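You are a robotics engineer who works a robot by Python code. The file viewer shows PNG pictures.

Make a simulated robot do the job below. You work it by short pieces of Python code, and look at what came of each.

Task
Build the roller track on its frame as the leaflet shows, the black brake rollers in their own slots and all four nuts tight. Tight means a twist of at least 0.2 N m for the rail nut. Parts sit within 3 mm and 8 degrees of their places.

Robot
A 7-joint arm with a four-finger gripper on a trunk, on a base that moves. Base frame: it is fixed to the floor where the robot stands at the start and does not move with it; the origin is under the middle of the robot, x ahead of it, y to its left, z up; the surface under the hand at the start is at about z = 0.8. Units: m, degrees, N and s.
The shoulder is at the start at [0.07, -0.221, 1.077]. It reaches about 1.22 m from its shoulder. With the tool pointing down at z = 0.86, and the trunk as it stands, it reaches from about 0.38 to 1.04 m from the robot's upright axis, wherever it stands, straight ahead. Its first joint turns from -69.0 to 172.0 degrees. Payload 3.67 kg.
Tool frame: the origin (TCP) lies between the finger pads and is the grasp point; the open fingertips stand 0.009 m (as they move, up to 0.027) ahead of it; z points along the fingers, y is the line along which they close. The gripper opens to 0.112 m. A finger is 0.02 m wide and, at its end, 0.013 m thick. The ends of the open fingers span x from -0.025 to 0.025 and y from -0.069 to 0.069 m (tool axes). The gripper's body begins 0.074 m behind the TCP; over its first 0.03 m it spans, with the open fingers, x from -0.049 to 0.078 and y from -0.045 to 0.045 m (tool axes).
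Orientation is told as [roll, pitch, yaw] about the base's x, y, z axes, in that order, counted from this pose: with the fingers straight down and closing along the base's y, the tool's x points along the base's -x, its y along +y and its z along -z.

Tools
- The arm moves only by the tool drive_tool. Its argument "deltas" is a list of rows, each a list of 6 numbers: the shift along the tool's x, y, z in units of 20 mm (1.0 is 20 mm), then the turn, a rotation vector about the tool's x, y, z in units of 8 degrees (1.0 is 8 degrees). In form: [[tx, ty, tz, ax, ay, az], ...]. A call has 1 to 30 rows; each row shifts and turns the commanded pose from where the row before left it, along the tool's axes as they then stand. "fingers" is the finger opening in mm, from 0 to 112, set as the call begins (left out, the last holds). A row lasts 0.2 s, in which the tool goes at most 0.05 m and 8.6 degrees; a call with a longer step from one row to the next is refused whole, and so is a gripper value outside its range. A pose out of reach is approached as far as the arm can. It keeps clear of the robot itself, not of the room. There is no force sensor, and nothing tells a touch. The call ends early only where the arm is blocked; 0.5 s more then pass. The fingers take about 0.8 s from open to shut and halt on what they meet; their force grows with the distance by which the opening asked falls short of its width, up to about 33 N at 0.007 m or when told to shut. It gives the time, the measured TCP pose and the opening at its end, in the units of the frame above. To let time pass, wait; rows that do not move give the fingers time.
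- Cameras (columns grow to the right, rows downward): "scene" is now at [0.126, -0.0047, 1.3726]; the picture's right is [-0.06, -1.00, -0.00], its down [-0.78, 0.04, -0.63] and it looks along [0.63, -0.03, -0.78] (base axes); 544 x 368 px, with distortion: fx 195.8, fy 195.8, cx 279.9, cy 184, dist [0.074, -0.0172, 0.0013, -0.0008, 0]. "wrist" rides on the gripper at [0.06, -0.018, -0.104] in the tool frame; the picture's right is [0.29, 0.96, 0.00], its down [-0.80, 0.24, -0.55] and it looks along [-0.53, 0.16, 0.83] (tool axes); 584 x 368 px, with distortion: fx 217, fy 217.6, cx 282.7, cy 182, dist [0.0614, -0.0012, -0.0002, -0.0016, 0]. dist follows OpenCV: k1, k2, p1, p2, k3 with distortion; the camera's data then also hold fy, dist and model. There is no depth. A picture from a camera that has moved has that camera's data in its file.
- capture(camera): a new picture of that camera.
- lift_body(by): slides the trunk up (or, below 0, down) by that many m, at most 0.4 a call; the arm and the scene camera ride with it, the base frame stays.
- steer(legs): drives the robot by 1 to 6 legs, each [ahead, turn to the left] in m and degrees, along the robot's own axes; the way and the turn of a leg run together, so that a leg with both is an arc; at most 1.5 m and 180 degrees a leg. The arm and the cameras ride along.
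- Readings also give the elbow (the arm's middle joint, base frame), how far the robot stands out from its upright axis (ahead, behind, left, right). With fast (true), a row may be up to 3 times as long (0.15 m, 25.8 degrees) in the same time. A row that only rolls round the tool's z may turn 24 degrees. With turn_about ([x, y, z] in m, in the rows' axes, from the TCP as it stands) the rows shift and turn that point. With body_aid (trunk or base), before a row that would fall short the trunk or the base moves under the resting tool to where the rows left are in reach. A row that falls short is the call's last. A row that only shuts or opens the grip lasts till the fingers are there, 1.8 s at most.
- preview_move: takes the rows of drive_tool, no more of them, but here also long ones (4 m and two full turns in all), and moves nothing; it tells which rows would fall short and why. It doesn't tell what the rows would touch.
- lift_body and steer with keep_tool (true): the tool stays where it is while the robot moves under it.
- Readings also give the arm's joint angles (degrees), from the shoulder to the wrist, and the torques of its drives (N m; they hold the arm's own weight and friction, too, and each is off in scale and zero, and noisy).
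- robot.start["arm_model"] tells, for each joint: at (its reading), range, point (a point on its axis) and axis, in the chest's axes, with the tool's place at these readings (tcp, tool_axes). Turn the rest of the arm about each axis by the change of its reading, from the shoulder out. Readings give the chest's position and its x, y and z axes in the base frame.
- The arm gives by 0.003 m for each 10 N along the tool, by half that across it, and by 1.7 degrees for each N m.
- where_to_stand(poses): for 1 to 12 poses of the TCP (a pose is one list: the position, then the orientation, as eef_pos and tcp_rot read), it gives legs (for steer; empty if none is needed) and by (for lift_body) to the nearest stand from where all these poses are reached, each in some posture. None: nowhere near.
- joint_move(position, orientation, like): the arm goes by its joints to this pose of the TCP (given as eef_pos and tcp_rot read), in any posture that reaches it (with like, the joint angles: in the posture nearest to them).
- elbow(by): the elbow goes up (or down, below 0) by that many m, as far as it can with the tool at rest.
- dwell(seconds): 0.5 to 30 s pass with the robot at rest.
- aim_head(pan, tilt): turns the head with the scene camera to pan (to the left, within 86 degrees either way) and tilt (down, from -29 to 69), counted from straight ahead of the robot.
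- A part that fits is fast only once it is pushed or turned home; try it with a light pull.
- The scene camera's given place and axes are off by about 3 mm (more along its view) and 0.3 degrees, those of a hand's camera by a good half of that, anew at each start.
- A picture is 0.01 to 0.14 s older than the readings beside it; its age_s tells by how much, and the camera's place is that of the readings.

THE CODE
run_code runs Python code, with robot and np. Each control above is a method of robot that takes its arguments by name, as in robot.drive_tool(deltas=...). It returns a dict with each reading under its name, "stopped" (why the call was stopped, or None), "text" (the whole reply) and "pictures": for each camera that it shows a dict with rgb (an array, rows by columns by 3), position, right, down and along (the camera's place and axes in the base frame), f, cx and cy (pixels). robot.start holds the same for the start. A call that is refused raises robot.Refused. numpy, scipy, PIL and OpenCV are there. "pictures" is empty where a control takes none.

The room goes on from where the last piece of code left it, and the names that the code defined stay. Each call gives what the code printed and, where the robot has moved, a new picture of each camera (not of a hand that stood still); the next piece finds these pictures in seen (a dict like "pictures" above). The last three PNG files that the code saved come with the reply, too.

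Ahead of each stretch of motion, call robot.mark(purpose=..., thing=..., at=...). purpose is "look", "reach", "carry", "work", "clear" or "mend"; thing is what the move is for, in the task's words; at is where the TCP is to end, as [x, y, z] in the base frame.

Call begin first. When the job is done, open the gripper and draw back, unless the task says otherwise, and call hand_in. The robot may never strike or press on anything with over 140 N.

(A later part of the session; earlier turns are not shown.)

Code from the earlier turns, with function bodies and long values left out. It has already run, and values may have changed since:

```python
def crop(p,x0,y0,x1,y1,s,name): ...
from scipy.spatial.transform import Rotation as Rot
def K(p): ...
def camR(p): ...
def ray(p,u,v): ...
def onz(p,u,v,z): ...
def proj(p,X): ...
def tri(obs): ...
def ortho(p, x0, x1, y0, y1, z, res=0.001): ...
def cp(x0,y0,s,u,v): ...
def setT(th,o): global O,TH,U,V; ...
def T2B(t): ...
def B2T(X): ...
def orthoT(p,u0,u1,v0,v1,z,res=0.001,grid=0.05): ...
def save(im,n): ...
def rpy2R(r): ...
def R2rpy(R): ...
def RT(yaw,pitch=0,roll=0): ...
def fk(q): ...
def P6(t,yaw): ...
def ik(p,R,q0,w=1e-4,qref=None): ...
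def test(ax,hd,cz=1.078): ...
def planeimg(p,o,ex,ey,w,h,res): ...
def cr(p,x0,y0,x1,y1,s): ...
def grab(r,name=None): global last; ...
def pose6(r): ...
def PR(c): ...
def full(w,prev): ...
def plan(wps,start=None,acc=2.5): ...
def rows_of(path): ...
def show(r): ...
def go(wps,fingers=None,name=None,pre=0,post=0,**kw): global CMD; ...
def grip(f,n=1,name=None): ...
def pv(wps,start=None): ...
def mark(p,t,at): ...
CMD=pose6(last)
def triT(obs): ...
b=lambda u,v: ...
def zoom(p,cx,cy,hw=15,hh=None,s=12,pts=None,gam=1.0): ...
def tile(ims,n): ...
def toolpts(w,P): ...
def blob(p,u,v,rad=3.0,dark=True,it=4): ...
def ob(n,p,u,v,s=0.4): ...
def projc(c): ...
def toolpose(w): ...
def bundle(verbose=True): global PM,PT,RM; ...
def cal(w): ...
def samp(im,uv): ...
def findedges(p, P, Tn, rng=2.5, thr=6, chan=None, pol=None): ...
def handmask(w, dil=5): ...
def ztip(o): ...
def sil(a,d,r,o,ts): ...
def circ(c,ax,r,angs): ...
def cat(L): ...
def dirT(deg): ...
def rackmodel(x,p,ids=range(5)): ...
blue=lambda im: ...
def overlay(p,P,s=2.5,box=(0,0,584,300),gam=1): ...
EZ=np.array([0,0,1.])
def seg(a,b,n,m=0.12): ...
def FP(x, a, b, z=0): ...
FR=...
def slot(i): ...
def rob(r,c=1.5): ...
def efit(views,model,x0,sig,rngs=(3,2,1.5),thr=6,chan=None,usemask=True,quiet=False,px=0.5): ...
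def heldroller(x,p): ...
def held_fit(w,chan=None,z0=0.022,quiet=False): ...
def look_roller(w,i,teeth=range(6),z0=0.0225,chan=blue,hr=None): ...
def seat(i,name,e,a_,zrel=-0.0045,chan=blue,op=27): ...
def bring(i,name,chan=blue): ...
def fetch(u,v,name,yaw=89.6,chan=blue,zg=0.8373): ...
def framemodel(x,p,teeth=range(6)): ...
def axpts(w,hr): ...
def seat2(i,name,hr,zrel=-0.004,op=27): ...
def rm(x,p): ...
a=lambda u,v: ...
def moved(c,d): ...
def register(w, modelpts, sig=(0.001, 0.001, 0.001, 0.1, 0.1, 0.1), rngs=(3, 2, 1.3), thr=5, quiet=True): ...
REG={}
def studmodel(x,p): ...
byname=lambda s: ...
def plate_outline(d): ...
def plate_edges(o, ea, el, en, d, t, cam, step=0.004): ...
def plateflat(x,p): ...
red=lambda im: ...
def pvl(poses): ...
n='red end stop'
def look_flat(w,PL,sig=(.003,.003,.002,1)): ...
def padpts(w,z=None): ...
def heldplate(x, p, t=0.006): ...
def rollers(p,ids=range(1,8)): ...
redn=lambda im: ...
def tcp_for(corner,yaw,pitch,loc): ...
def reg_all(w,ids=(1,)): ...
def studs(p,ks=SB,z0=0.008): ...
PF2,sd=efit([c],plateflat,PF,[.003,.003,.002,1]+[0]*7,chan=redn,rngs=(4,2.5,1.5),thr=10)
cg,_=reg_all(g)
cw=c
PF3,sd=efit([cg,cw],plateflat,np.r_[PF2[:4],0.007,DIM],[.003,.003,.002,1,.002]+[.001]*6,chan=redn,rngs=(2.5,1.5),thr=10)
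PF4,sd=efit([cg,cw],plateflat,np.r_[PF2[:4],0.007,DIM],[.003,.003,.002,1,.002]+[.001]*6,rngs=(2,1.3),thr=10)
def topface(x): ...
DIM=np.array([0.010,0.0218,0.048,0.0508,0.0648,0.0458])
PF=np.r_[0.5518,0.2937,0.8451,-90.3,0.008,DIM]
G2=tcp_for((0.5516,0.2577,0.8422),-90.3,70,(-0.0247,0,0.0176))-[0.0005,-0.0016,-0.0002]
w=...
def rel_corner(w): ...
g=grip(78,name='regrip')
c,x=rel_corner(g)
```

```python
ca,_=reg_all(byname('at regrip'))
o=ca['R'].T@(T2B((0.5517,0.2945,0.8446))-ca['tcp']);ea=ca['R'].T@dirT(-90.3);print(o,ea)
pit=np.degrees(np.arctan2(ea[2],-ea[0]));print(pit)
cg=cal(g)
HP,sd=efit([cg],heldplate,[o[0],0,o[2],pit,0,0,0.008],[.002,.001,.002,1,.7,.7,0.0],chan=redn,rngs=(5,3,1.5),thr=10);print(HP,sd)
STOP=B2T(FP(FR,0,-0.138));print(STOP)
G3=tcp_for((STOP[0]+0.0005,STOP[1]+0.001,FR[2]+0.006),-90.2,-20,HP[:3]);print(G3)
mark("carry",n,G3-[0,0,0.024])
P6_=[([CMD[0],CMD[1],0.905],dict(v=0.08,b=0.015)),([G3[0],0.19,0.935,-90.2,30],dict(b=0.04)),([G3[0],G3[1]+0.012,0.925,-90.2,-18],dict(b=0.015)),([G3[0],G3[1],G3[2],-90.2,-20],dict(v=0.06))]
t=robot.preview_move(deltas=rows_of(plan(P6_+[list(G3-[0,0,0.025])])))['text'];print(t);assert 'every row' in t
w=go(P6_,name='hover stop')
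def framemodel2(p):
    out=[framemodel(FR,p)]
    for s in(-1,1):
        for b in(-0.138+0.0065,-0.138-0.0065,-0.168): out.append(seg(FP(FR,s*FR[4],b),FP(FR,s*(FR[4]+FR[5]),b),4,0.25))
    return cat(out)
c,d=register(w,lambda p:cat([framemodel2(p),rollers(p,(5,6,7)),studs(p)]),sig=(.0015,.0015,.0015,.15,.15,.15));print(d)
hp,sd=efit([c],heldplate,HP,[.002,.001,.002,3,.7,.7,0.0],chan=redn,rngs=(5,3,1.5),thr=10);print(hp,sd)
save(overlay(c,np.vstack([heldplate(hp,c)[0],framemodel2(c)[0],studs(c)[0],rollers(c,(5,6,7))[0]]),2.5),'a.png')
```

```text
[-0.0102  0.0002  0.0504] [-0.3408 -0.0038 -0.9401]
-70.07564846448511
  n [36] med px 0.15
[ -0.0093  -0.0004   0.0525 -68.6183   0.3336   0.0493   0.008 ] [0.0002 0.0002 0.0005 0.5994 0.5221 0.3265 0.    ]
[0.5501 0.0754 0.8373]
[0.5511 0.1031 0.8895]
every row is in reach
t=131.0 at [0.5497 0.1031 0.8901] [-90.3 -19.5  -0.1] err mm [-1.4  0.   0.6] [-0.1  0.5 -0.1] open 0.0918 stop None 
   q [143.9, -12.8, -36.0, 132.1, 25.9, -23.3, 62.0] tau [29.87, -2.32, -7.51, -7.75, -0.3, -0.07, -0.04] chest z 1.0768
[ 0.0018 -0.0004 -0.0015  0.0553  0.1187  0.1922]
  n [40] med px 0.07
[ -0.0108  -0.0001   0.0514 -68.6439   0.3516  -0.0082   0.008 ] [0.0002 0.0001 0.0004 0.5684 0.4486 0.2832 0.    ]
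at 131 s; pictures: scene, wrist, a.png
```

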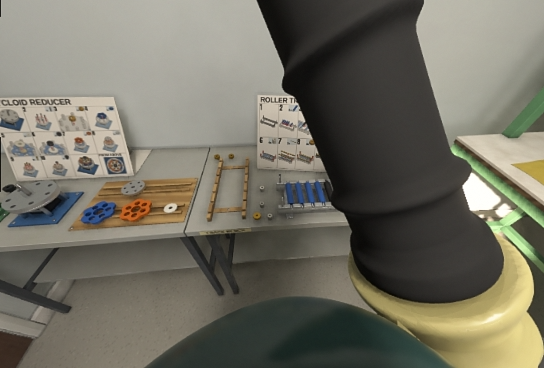

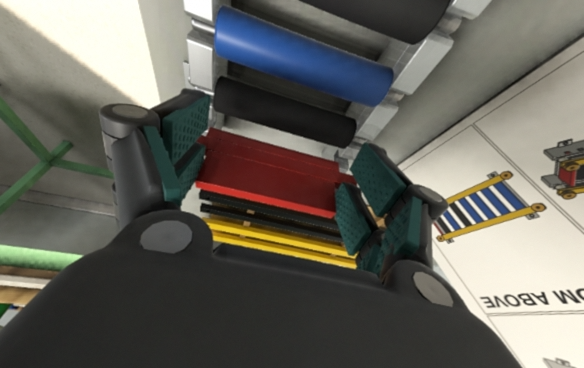

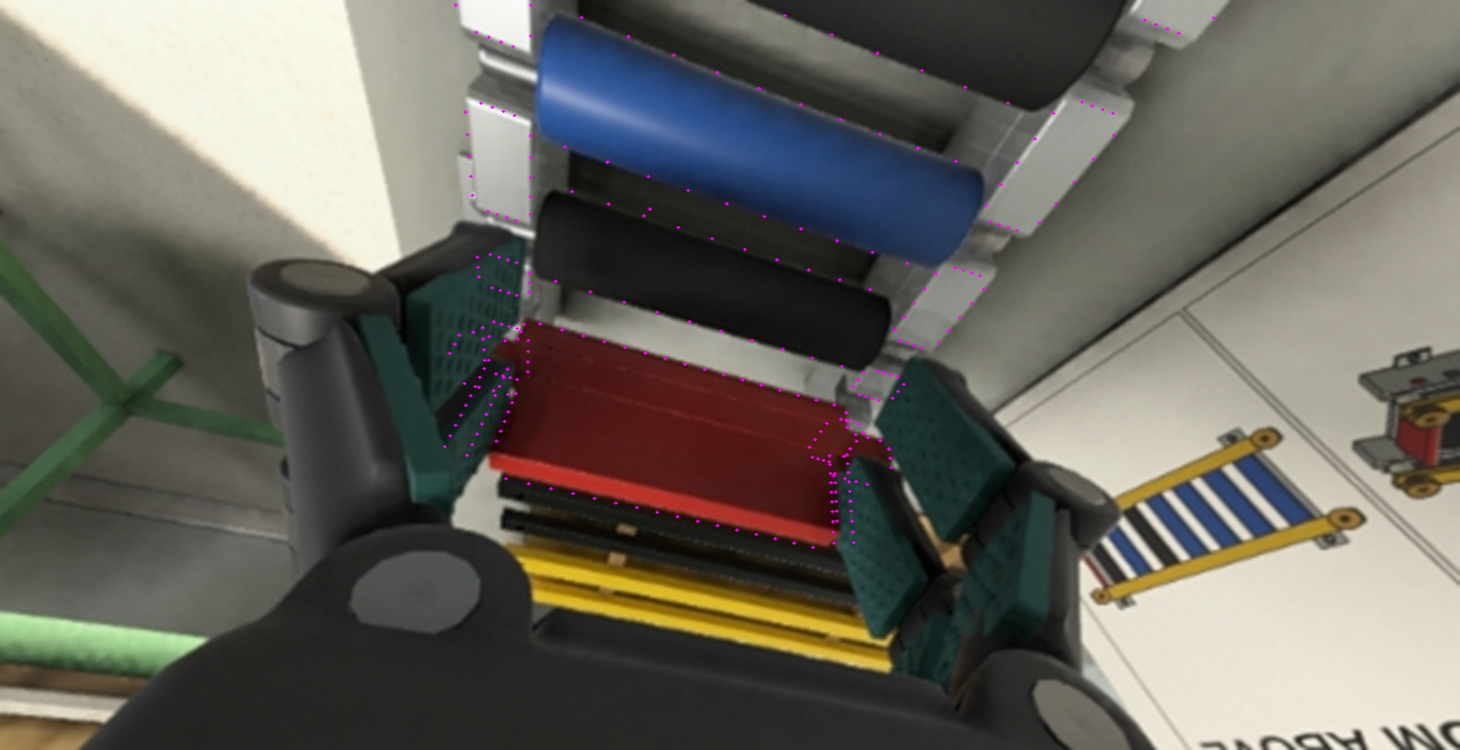

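```python
def heldcorners(x,p):
    Rl=Rot.from_euler('yxz',x[3:6],degrees=True).as_matrix();Rw=p['R']@Rl;o=p['tcp']+p['R']@x[:3]
    return np.array([o+a*(Rw@[-1,0,0])+b*(Rw@[0,1,0])+s*(Rw@[0,0,-1])*x[6]/2 for a,b in plate_outline(DIM) for s in(1,-1)])
def heldplate2(x,p):
    Rl=Rot.from_euler('yxz',x[3:6],degrees=True).as_matrix();Rw=p['R']@Rl;o=p['tcp']+p['R']@x[:3];ea,el,en=Rw@[-1,0,0],Rw@[0,1,0],Rw@[0,0,-1]
    t=o+DIM[2]*ea+en*x[6]/2
    return cat([heldplate(x,p),seg(t-DIM[5]*el,t+DIM[5]*el,16,0.05)])
x0=[-0.0102,0.0,0.0510,-70,0,0,0.008]
for v in(cal(byname('at regrip')),cg,c):
    print(efit([v],heldplate2,x0,[.002,.001,.002,1,.5,.5,0.0],rngs=(3,2,1.3),thr=8)[0])
HP,sd=efit([cg,c],heldplate2,x0,[.002,.001,.002,1,.5,.5,0.0],rngs=(3,2,1.3),thr=8);print(HP,sd)
def stop_err(c,HP):
    Rw=c['R']@Rot.from_euler('yxz',HP[3:6],degrees=True).as_matrix();o=c['tcp']+c['R']@HP[:3];ea=B2T(Rw@[-1,0,0]);el=B2T(Rw@[0,1,0])
    tab=B2T(o)+0.010*ea
    print('tab bottom - slot mm',np.round((tab-STOP)*1000,1),'lean deg',np.round(np.degrees(ea[:2]),2),'yaw',round(np.degrees(np.arctan2(el[1],el[0]))-FR[3],2),'near corner z',B2T(c['tcp']+c['R']@[0.0247,0,0.0194])[2]-FR[2],'true-cmd',B2T(c['tcp'])-CMD[:3]);return tab-STOP
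e=stop_err(c,HP)
save(tile([zoom(v,268,175,90,55,8,proj(v,heldcorners(HP,v)),0.7) for v in(cg,c)],1),'a.png')
```

```text
n [72] med px 0.14
[ -0.0103   0.0004   0.0503 -69.8423  -0.0497   0.201    0.008 ]
  n [52] med px 0.18
[ -0.0101  -0.0003   0.0522 -69.4495   0.2039  -0.0789   0.008 ]
  n [53] med px 0.13
[ -0.0104  -0.0002   0.0514 -71.2471   0.2574   0.0274   0.008 ]
  n [51, 53] med px 0.29
[ -0.0102  -0.0003   0.0517 -70.5697   0.2549   0.1209   0.008 ] [0.0002 0.0001 0.0003 0.308  0.3318 0.2173 0.    ]
tab bottom - slot mm [ 0.1  1.9 16.6] lean deg [0.44 0.08] yaw -0.07 near corner z 0.02539569209004222 true-cmd [-0.0005  0.0011 -0.0003]
at 131 s; pictures: a.png
```

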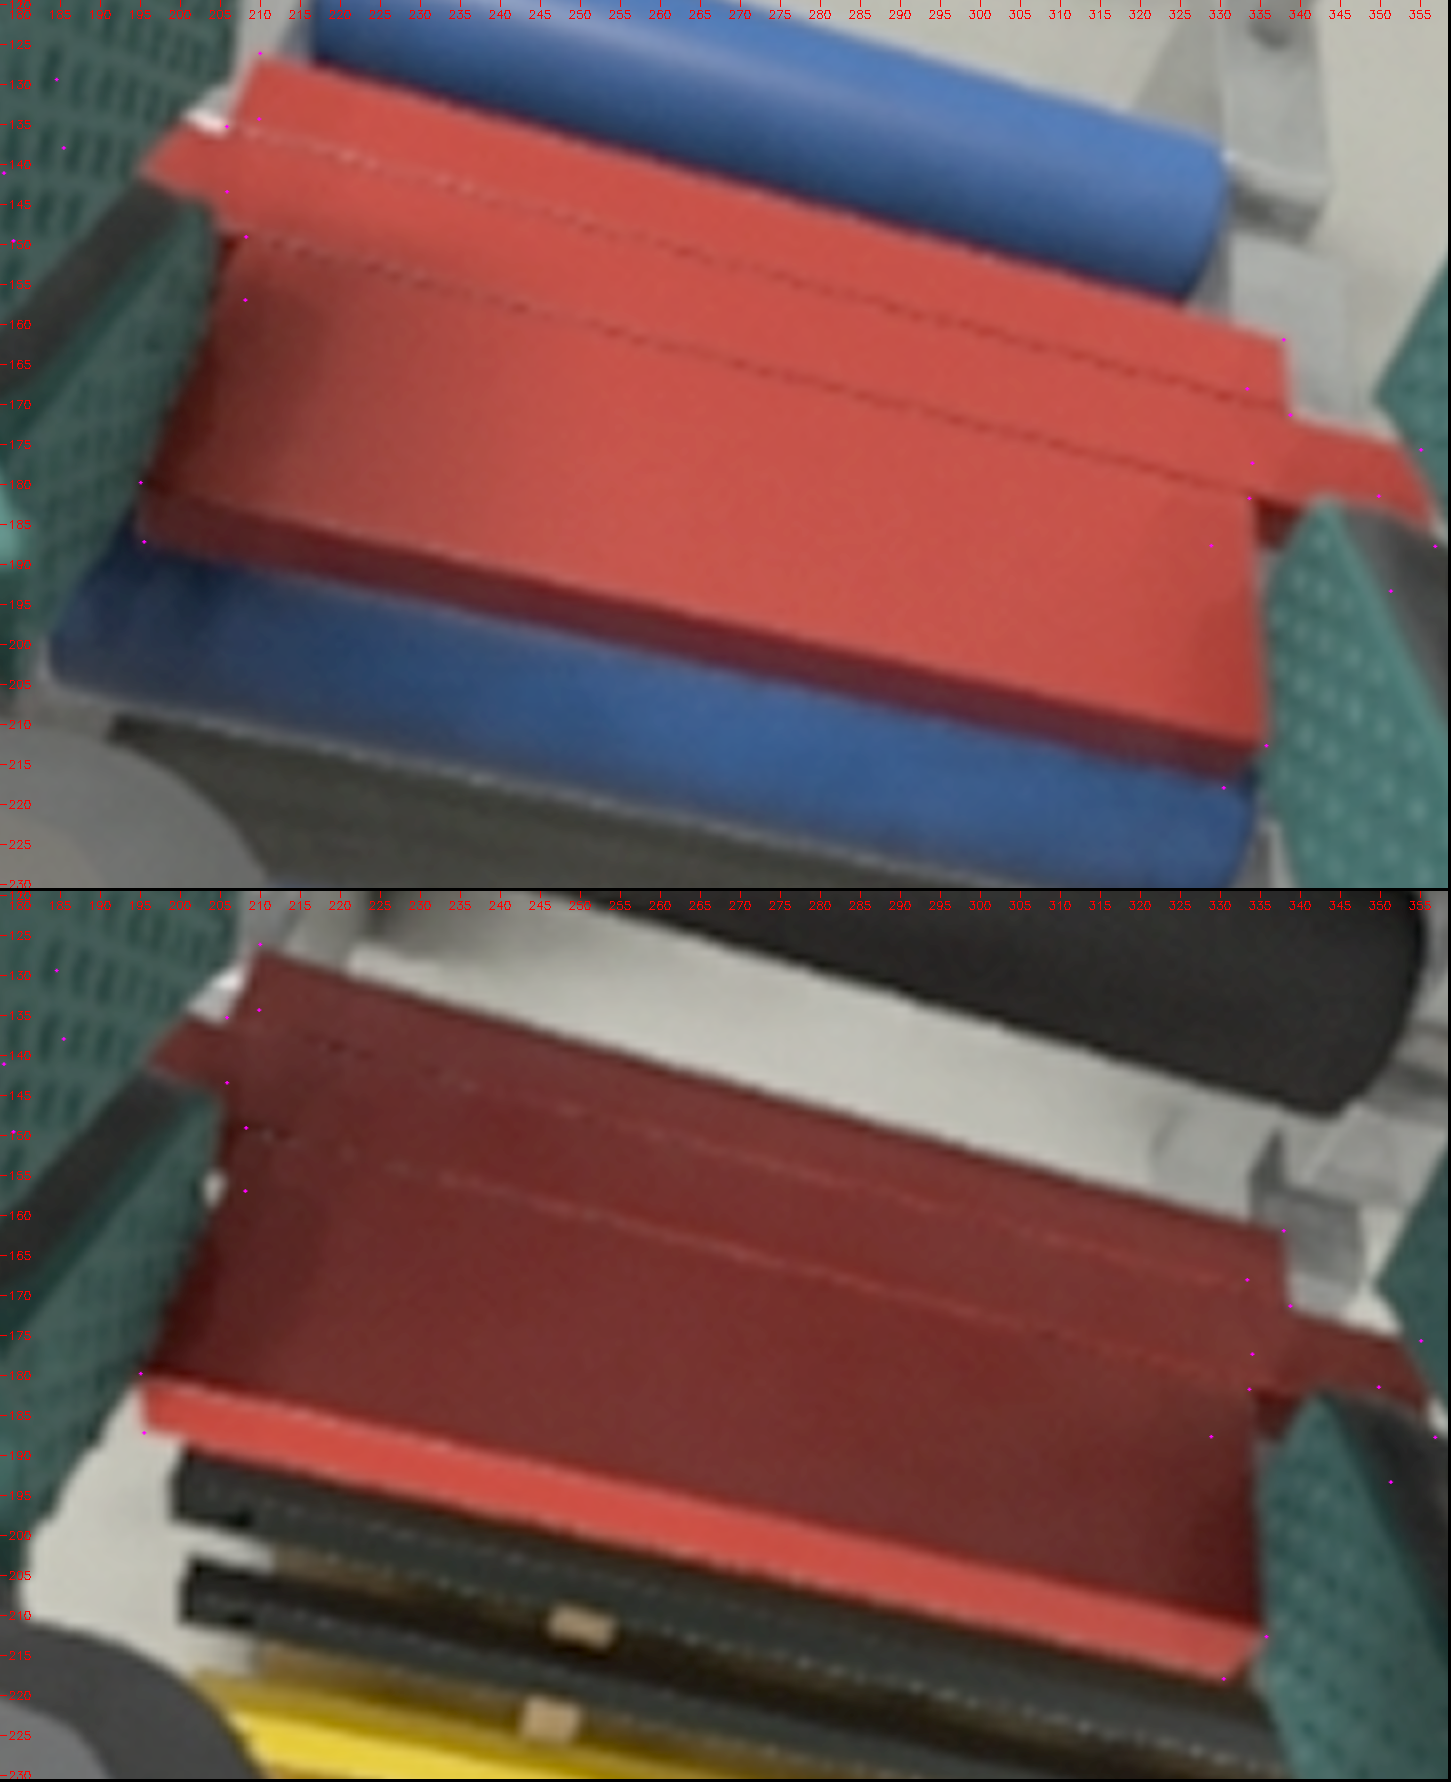

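```python
def reg_stop(w): return register(w,lambda p:cat([framemodel2(p),rollers(p,(5,6,7))]),sig=(.0015,.0015,.0015,.15,.15,.15))[0]
w=go([([CMD[0],CMD[1]-0.0017,CMD[2]-0.003],dict(v=0.03,b=0.001)),([CMD[0],CMD[1]-0.0017,CMD[2]-0.0135],dict(v=0.03))],name='stop low')
c=reg_stop(w);hp=efit([c],heldplate2,HP,[.002,.001,.002,1,.5,.5,0.0],rngs=(3,2,1.3),thr=8)[0];print(hp)
e=stop_err(c,HP)
save(overlay(c,np.vstack([heldplate(HP,c)[0],framemodel2(c)[0]]),3,(100,0,500,260)),'a.png')
```

```text
t=132.1 at [0.5504 0.1017 0.878 ] [-90.3 -19.5  -0.1] err mm [-0.6  0.3  2. ] [-0.1  0.5 -0.1] open 0.0918 stop None 
   q [142.7, -11.8, -35.5, 132.1, 26.3, -21.7, 61.9] tau [30.35, -2.06, -7.15, -7.28, -0.19, 0.12, -0.12] chest z 1.0768
code24:12: RuntimeWarning: invalid value encountered in cast
  m=handmask(p);ij=np.clip(np.round(e).astype(int),0,[583,367]);ok&=m[ij[:,1],ij[:,0]]==0
  n [53] med px 0.1
[ -0.0106  -0.0002   0.052  -71.138    0.3188  -0.0074   0.008 ]
tab bottom - slot mm [0.4 0.3 3.6] lean deg [0.42 0.07] yaw -0.02 near corner z 0.012390324937641806 true-cmd [-0.0002  0.0011  0.0002]
at 132 s; pictures: scene, wrist, a.png
```

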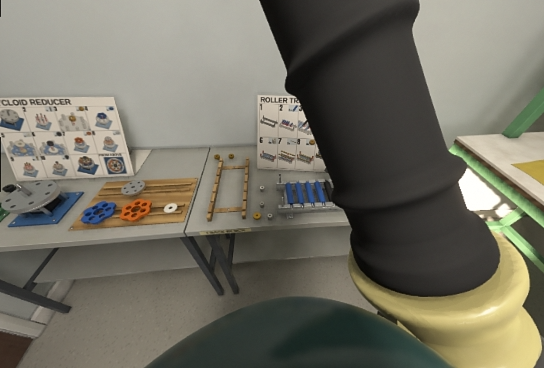

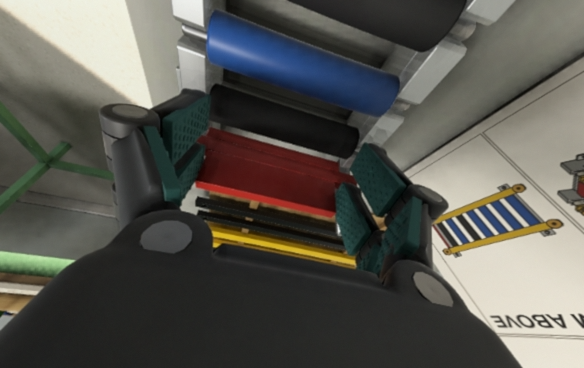

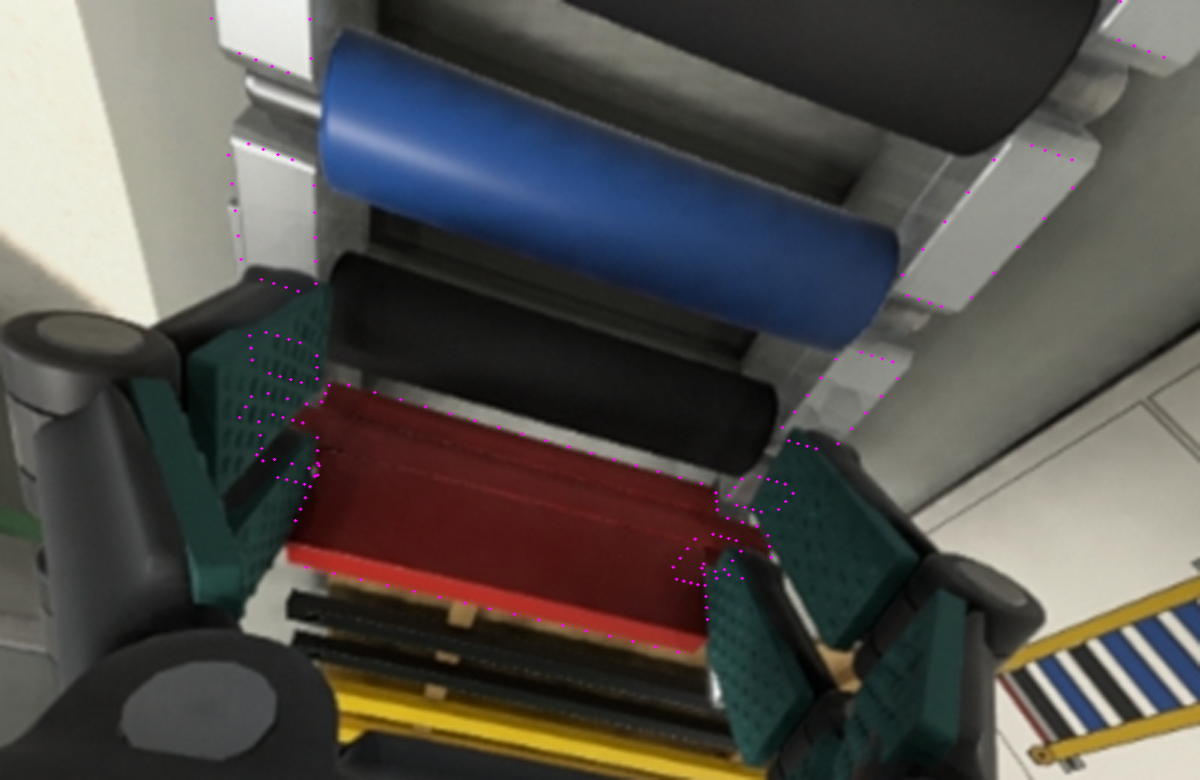

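```python
w=go([([CMD[0]-0.0002,CMD[1]-0.0002,CMD[2]-0.0112],dict(v=0.025))],name='stop in')
c=reg_stop(w);hp=efit([c],heldplate2,HP,[.002,.001,.002,1,.5,.5,0.0],rngs=(3,2,1.3),thr=8)[0];print(hp)
e=stop_err(c,hp)
assert e[2]<-0.005
mark("clear",n,(0.551,0.11,0.93))
g=grip(101,name='stop open')
c=reg_stop(g);hp=efit([c],heldplate2,hp+[-0.0013,0,0.0037,0,0,0,0],[.003,.001,.003,2,.5,.5,0.0],rngs=(4,3,2,1.3),thr=8)[0];print(hp)
e=stop_err(c,hp)
save(overlay(c,np.vstack([heldplate(hp,c)[0],framemodel2(c)[0]]),3,(100,0,500,260)),'a.png')
```

```text
t=133.1 at [0.55   0.1005 0.8659] [-90.2 -19.7   0. ] err mm [-0.8 -0.7  1.1] [0.  0.3 0. ] open 0.0918 stop None 
   q [141.6, -11.3, -34.8, 132.1, 26.8, -20.0, 62.0] tau [29.3, -2.73, -3.54, -6.08, 0.21, -1.22, -0.08] chest z 1.0768
  n [30] med px 0.05
[ -0.0102  -0.0002   0.0522 -70.2095   0.3867   0.0064   0.008 ]
tab bottom - slot mm [ 0.6 -0.7 -9. ] lean deg [ 0.47 -0.1 ] yaw 0.21 near corner z 0.00014960243741690693 true-cmd [ 0.0001  0.0007 -0.0007]
t=133.8 at [0.5501 0.1022 0.8659] [-90.2 -19.8   0. ] err mm [-0.8  1.   1.1] [0.  0.2 0. ] open 0.101 stop None 
   q [141.6, -11.4, -34.8, 132.3, 26.8, -20.0, 62.0] tau [30.32, -1.99, -7.36, -7.12, -0.22, 0.0, -0.12] chest z 1.0768
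  n [53] med px 0.09
[ -0.0089  -0.0003   0.0565 -68.8524   0.2029   0.3      0.008 ]
tab bottom - slot mm [ -0.5  -0.1 -13.3] lean deg [ 0.24 -1.31] yaw -0.07 near corner z 0.00023434548297962543 true-cmd [-0.0008  0.0019 -0.0006]
at 134 s; pictures: scene, wrist, a.png
```

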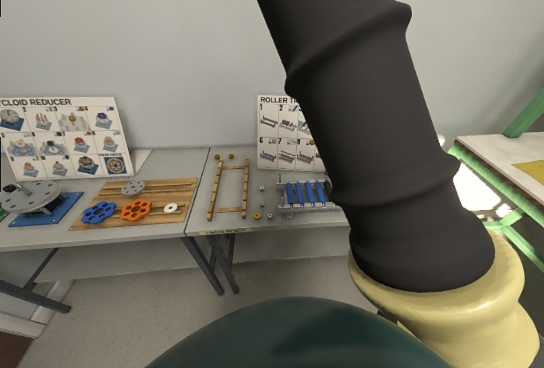

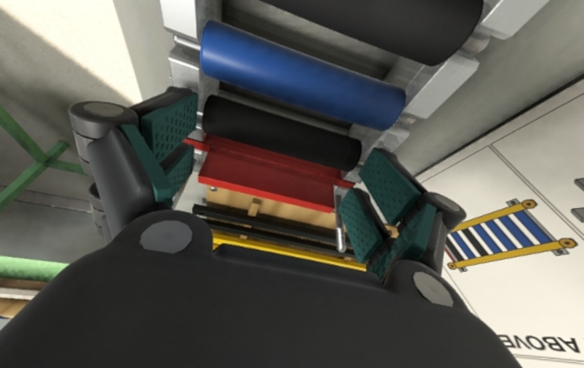

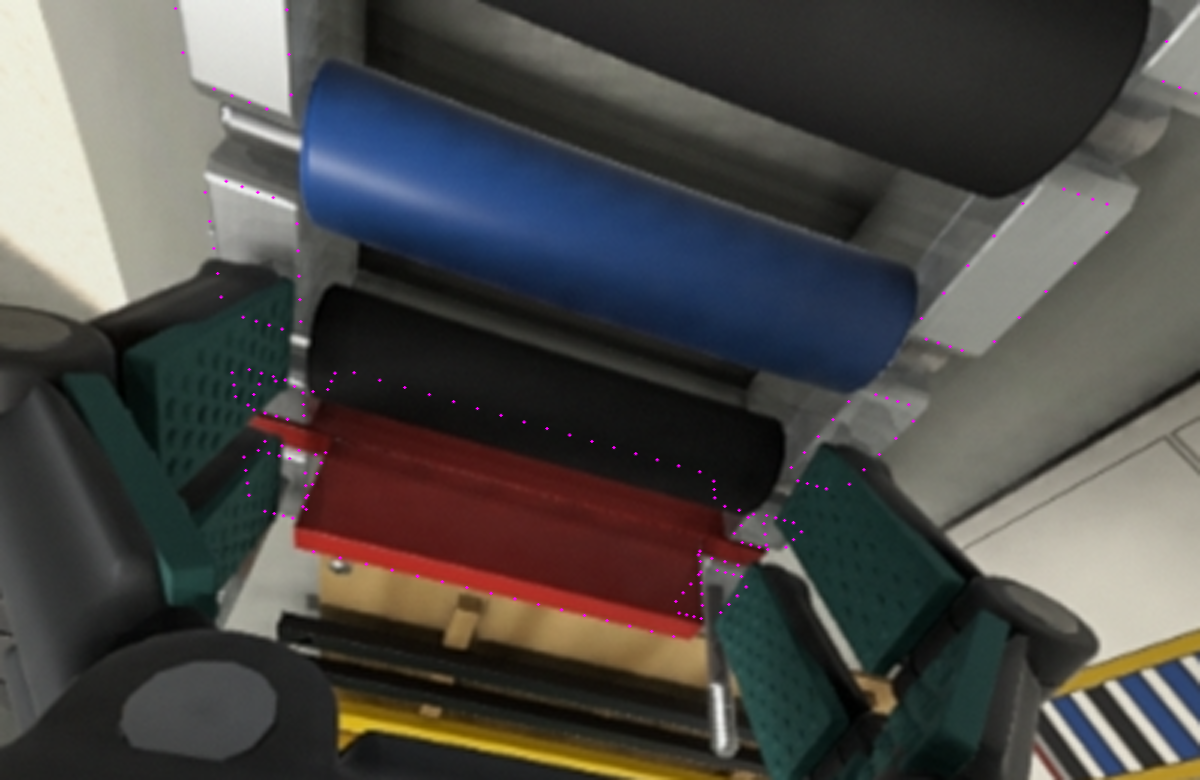

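```python
n='first black strip'
mark("reach",n,(0.64,-0.068,0.84))
P7=[([CMD[0],CMD[1]+0.004,0.93],dict(b=0.025,v=0.15)),([0.55,0.03,0.94,-50,-5],dict(b=0.05)),[0.55,-0.09,0.905,0,0]]
t=robot.preview_move(deltas=rows_of(plan(P7)))['text'];print(t);assert 'every row' in t
w=go(P7,name='board1')
c=cal(w)
crop(w,0,0,584,300,2.5,'a.png')
save(orthoT(c,0.46,0.72,-0.25,0.12,0.82,0.00025,0.02),'b.png')
```

```text
every row is in reach
t=138.0 at [ 0.5484 -0.0883  0.9066] [-0.2  0.1  0.4] err mm [-1.6  1.7  1.6] [-0.2  0.1  0.4] open 0.101 stop None 
   q [165.9, 24.9, -47.3, 121.0, -10.3, -31.9, -22.6] tau [19.02, -27.08, 2.65, -9.53, -0.03, -0.23, -0.02] chest z 1.0763
at 138 s; pictures: scene, wrist, a.png, b.png
```

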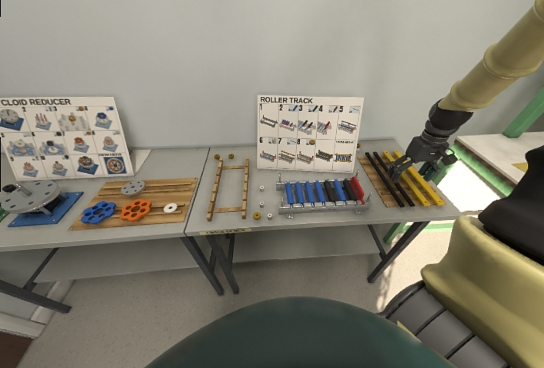

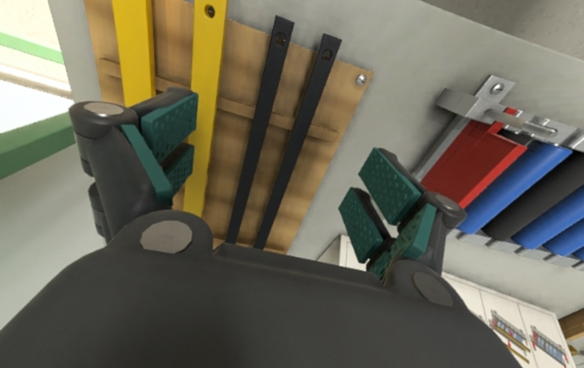

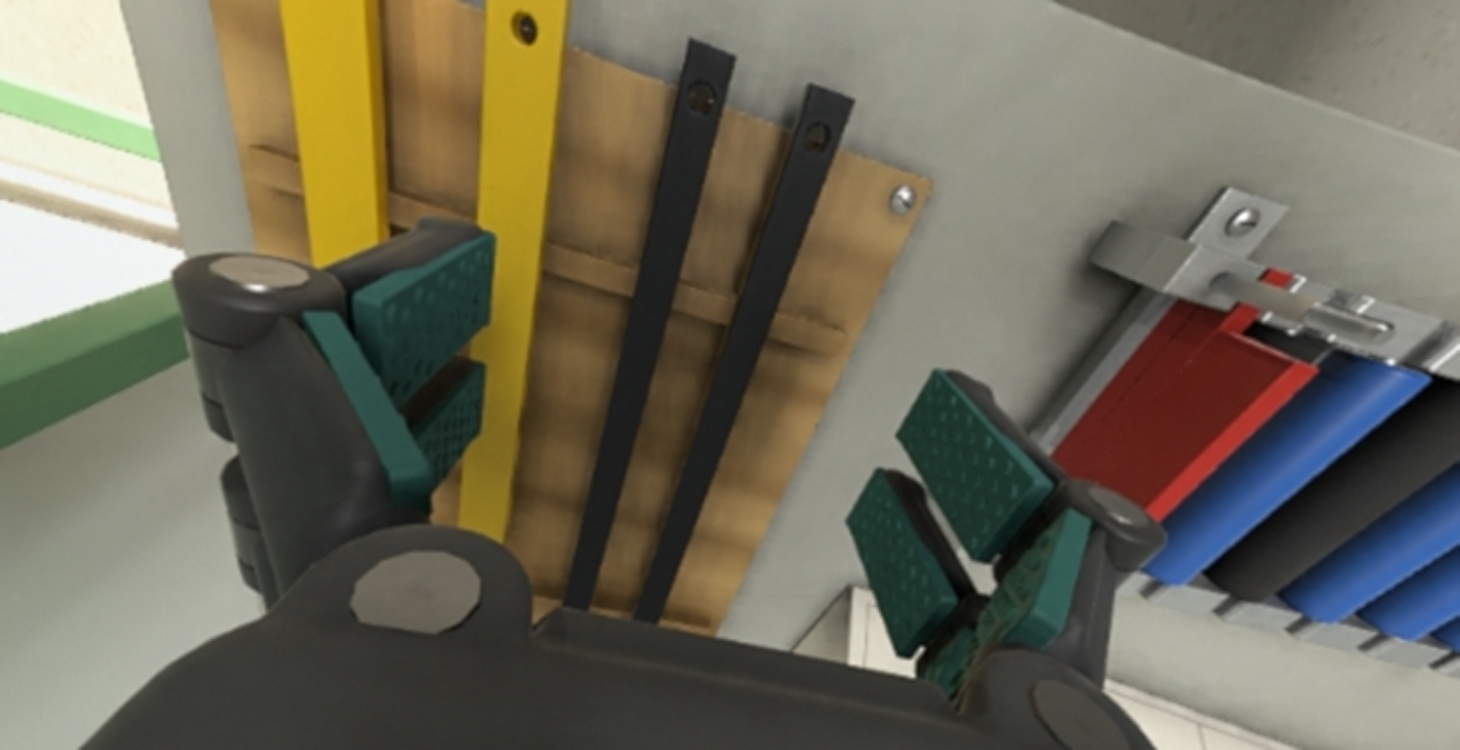

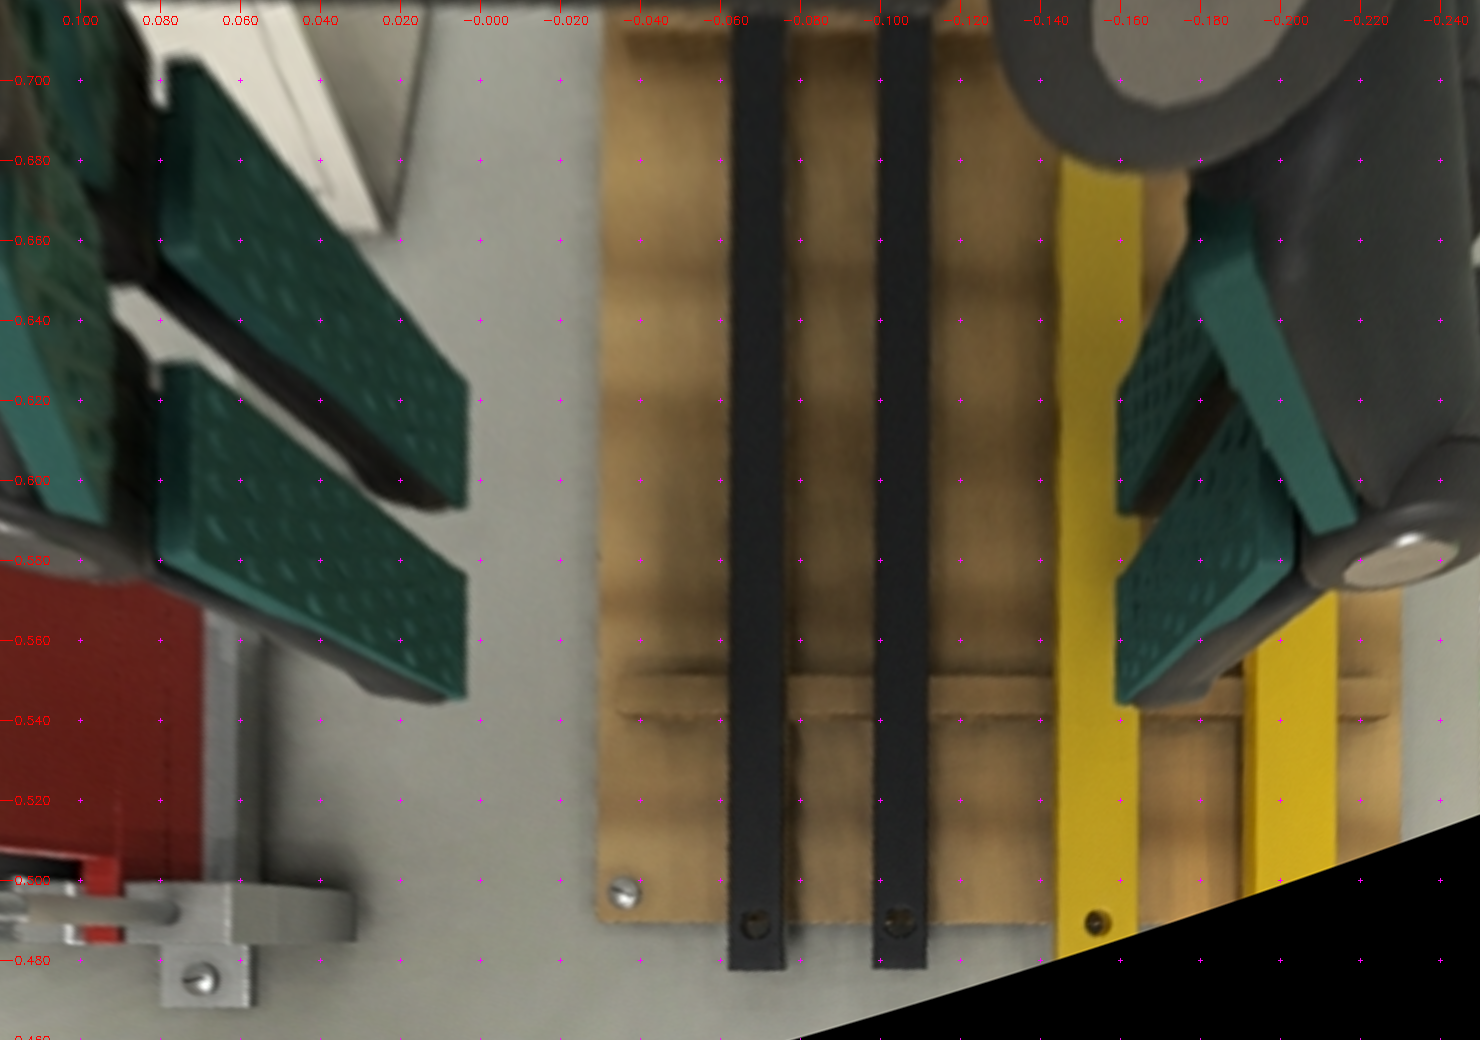

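```python
B1,d=register(w,lambda p:cat([framemodel2(p),rollers(p,(5,6)),studs(p,['NR'])]));print(d)
SO=reg_stop(byname('stop open'));HS=REG['hover2 second black brake roller'];H0=REG['hover second black brake roller']
save(tile([zoom(B1,305,42,40,32,8,gam=0.45),zoom(B1,205,18,40,32,8,gam=0.8),zoom(SO,225,215,40,32,8,gam=0.5),zoom(HS,45,255,40,32,8,gam=0.5)],2),'a.png')
save(zoom(HS,70,150,75,150,4,gam=0.5),'b.png')
```

```text
[-0.0005 -0.0011 -0.0008 -0.0739 -0.0233 -0.0401]
at 138 s; pictures: a.png, b.png
```

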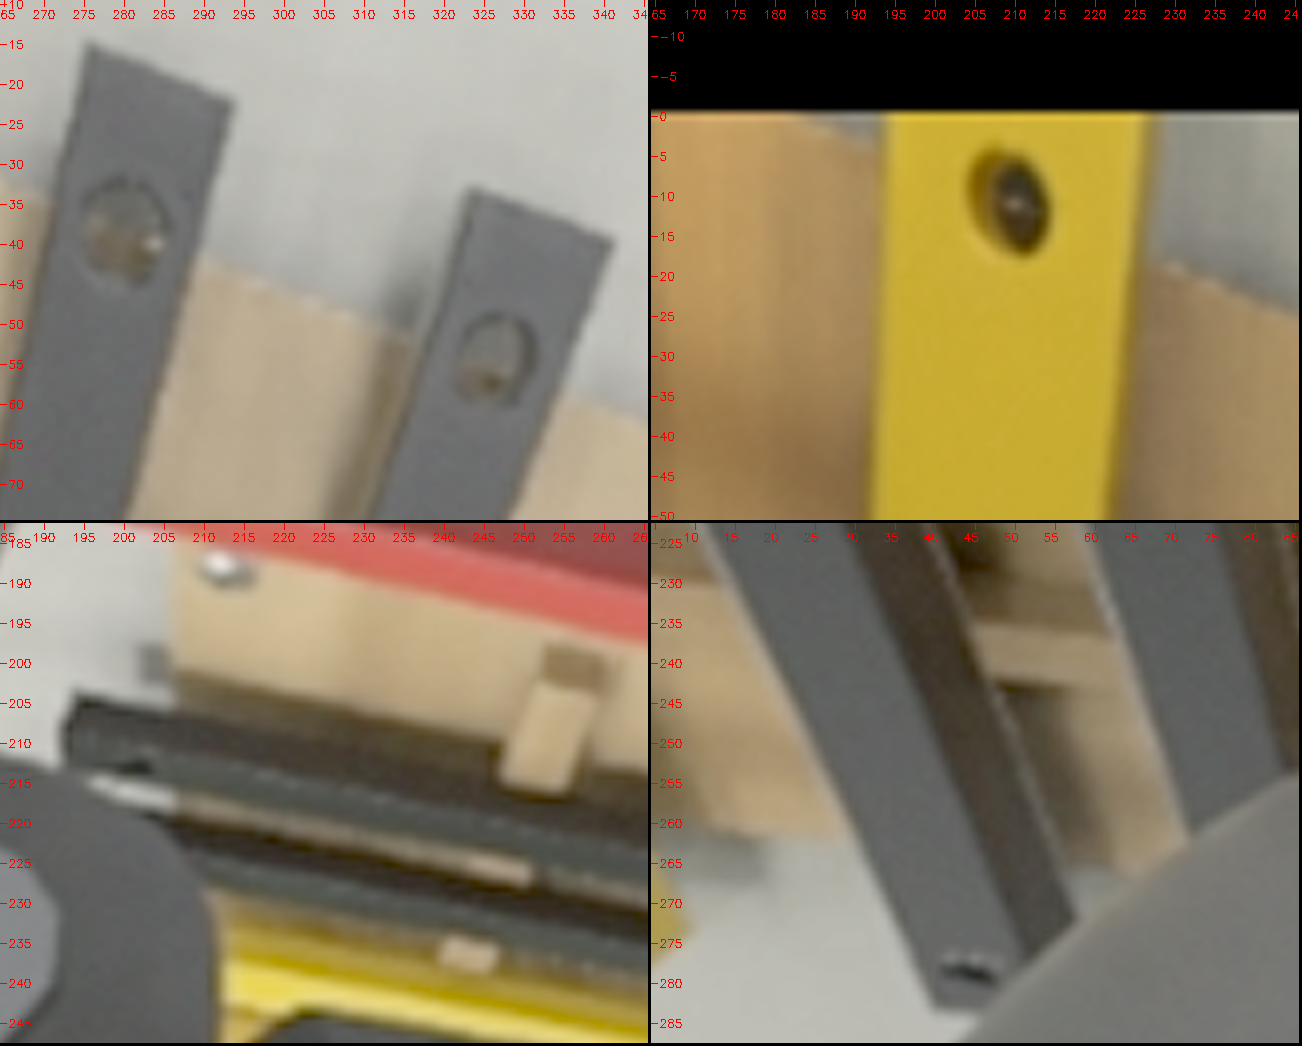

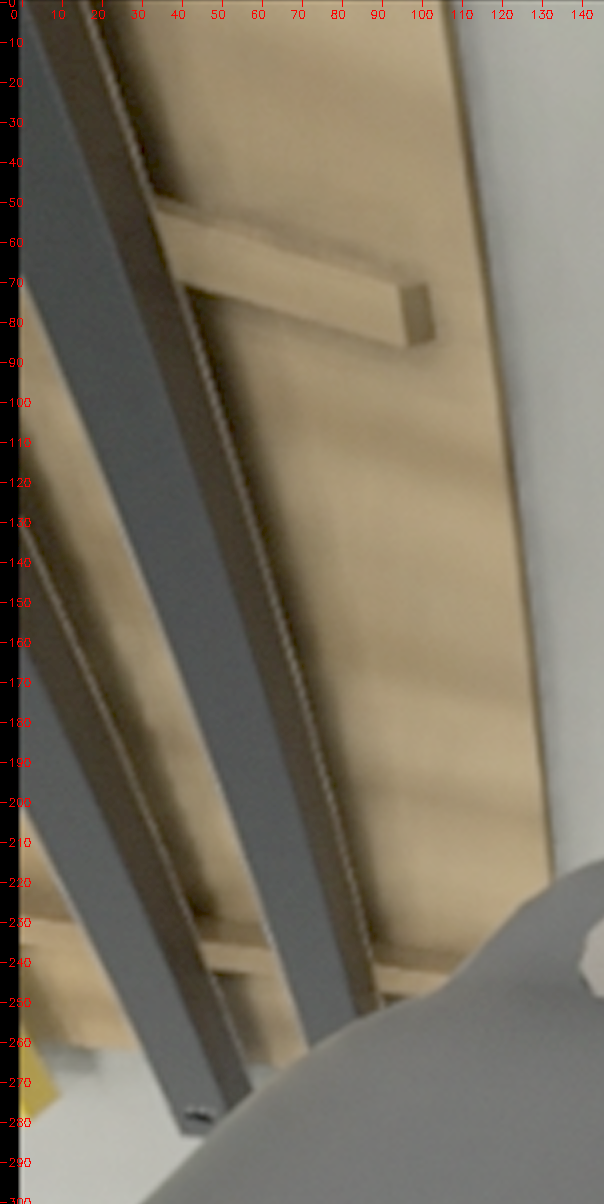

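```python
def baredges(o,ex_,ey_,ez_,wd,th,cam,ts,end=None,crease=True):
    # o on the top face's centre line, ex_ along, ey_ across, ez_ up
    out=[];yc=(cam-o)@ey_
    for s in(-1,1):
        e=o+s*ey_*wd/2;vis=s*yc>wd/2
        out.append((e-ez_*th*vis+np.outer(ts,ex_),np.tile(ex_,(len(ts),1))))
        if crease and s*yc>0.05: out.append((e+np.outer(ts,ex_),np.tile(ex_,(len(ts),1))))
    for t,sg in(end or []):
        e=o+t*ex_;vis=(cam-e)@ex_*sg>0
        out.append(seg(e-ey_*wd/2-ez_*th*vis,e+ey_*wd/2-ez_*th*vis,6,0.15))
    return cat(out)
def barmodel(x,p):
    return baredges(T2B(x[:3]),dirT(x[3]),dirT(90+x[3]),EZ,x[4],x[5],p['position'],np.linspace(0.004,0.30,38),end=[(0,-1)])
HSt=reg_stop(byname('hover stop'))
BARS={}
for k,x0,vs in(('s1',[0.4772,-0.0700,0.82,0,0.014,0.008],[B1,HS,H0,SO]),('s2',[0.4772,-0.106,0.82,0,0.014,0.008],[B1,HS,H0,SO]),('r1',[0.4772,-0.1555,0.82,0,0.02,0.008],[B1,HSt]),('r2',[0.4772,-0.2045,0.82,0,0.02,0.008],[B1,HSt])):
    x,sd=efit(vs,barmodel,x0,[.002,.002,.003,.5,.001,.002],rngs=(4,3,2,1.3),thr=5);BARS[k]=x;print(k,x,sd)
save(tile([overlay(v,np.vstack([barmodel(x,v)[0] for x in BARS.values()]),2.5,b,0.7) for v,b in((B1,(70,0,370,260)),(HS,(0,0,150,300)),(SO,(150,170,400,290)),(HSt,(150,170,400,290)))],2),'a.png')
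```

```text
n [67, 65, 65, 34] med px 0.18
s1 [ 0.4768 -0.0693  0.8169 -0.019   0.0132  0.0085] [0.0001 0.0001 0.0001 0.0341 0.0001 0.0001]
  n [62, 50, 51, 68] med px 0.31
s2 [ 0.4771 -0.1056  0.8155 -0.5767  0.0136  0.0077] [0.0001 0.0001 0.0001 0.0453 0.0001 0.0001]
  n [25, 76] med px 0.15
r1 [ 0.4772 -0.1564  0.8159 -0.2608  0.0201  0.0005] [0.002  0.0001 0.0002 0.1255 0.0002 0.0003]
  n [17, 55] med px 0.08
r2 [ 0.4772 -0.2071  0.8153 -0.0982  0.0204  0.0116] [0.002  0.0002 0.0003 0.209  0.0002 0.0002]
at 138 s; pictures: a.png
```

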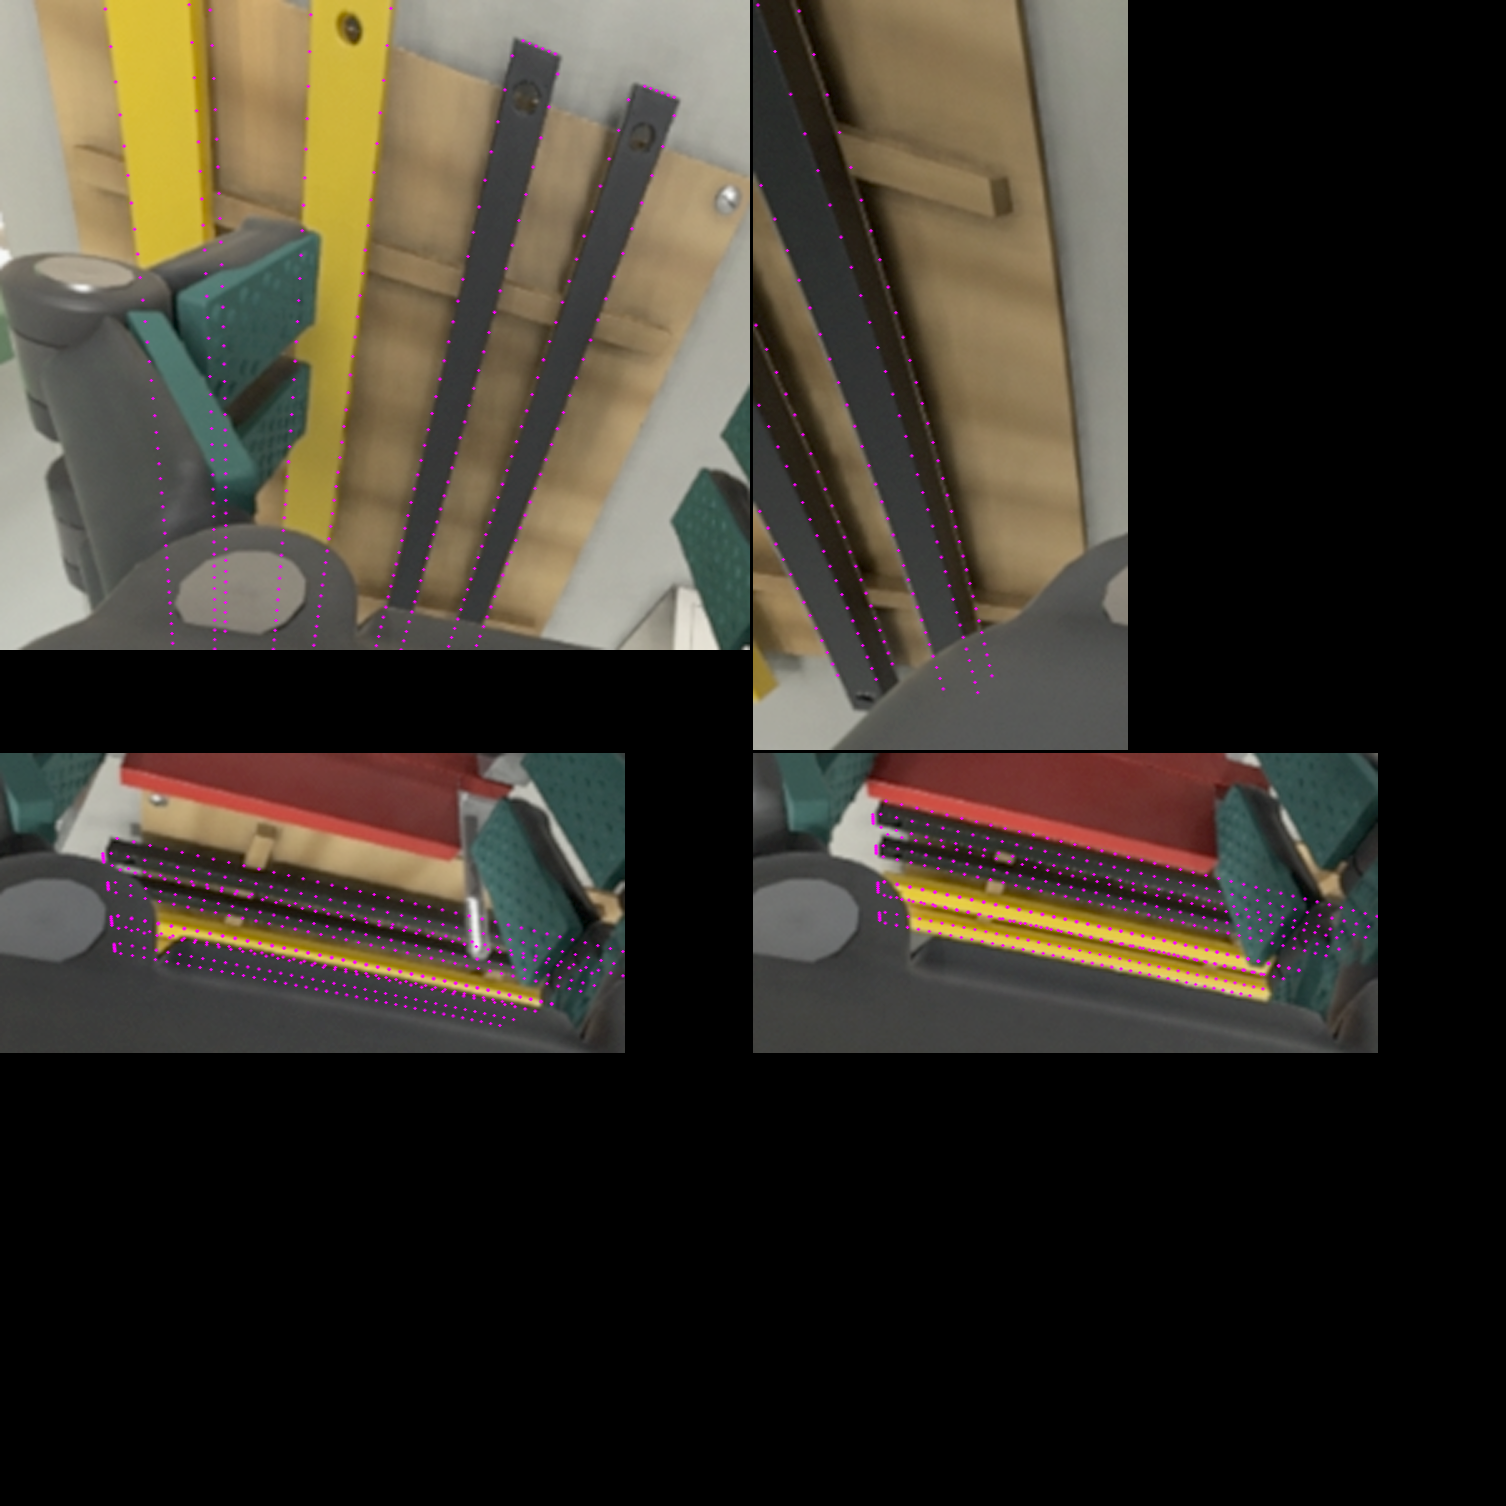

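```python
def gam(im,g_): return (255*(im/255.)**g_).astype(np.uint8)
save(gam(orthoT(B1,0.47,0.505,-0.175,-0.03,0.8162,0.0001,0.005),0.5),'a.png')
def holemodel(x,p): return circ(T2B(x[:3]),EZ,x[3],np.arange(0,360,12))
for k,x0 in(('s1',[0.4885,-0.0695]),('s2',[0.4887,-0.1056]),('r1',[0.4885,-0.1564])):
    print(k,efit([B1],holemodel,x0+[0.8162,0.0037],[.001,.001,0,.0005],rngs=(2,1.3),thr=2))
```

```text
n [27] med px 0.09
s1 (array([ 0.4886, -0.0695,  0.8162,  0.0041]), array([0.0001, 0.0001, 0.    , 0.0001]))
  n [28] med px 0.37
s2 (array([ 0.4888, -0.1062,  0.8162,  0.004 ]), array([0.0001, 0.0001, 0.    , 0.0001]))
  n [30] med px 0.06
r1 (array([ 0.4888, -0.1564,  0.8162,  0.0034]), array([0.0001, 0.0001, 0.    , 0.0001]))
at 138 s; pictures: a.png
```

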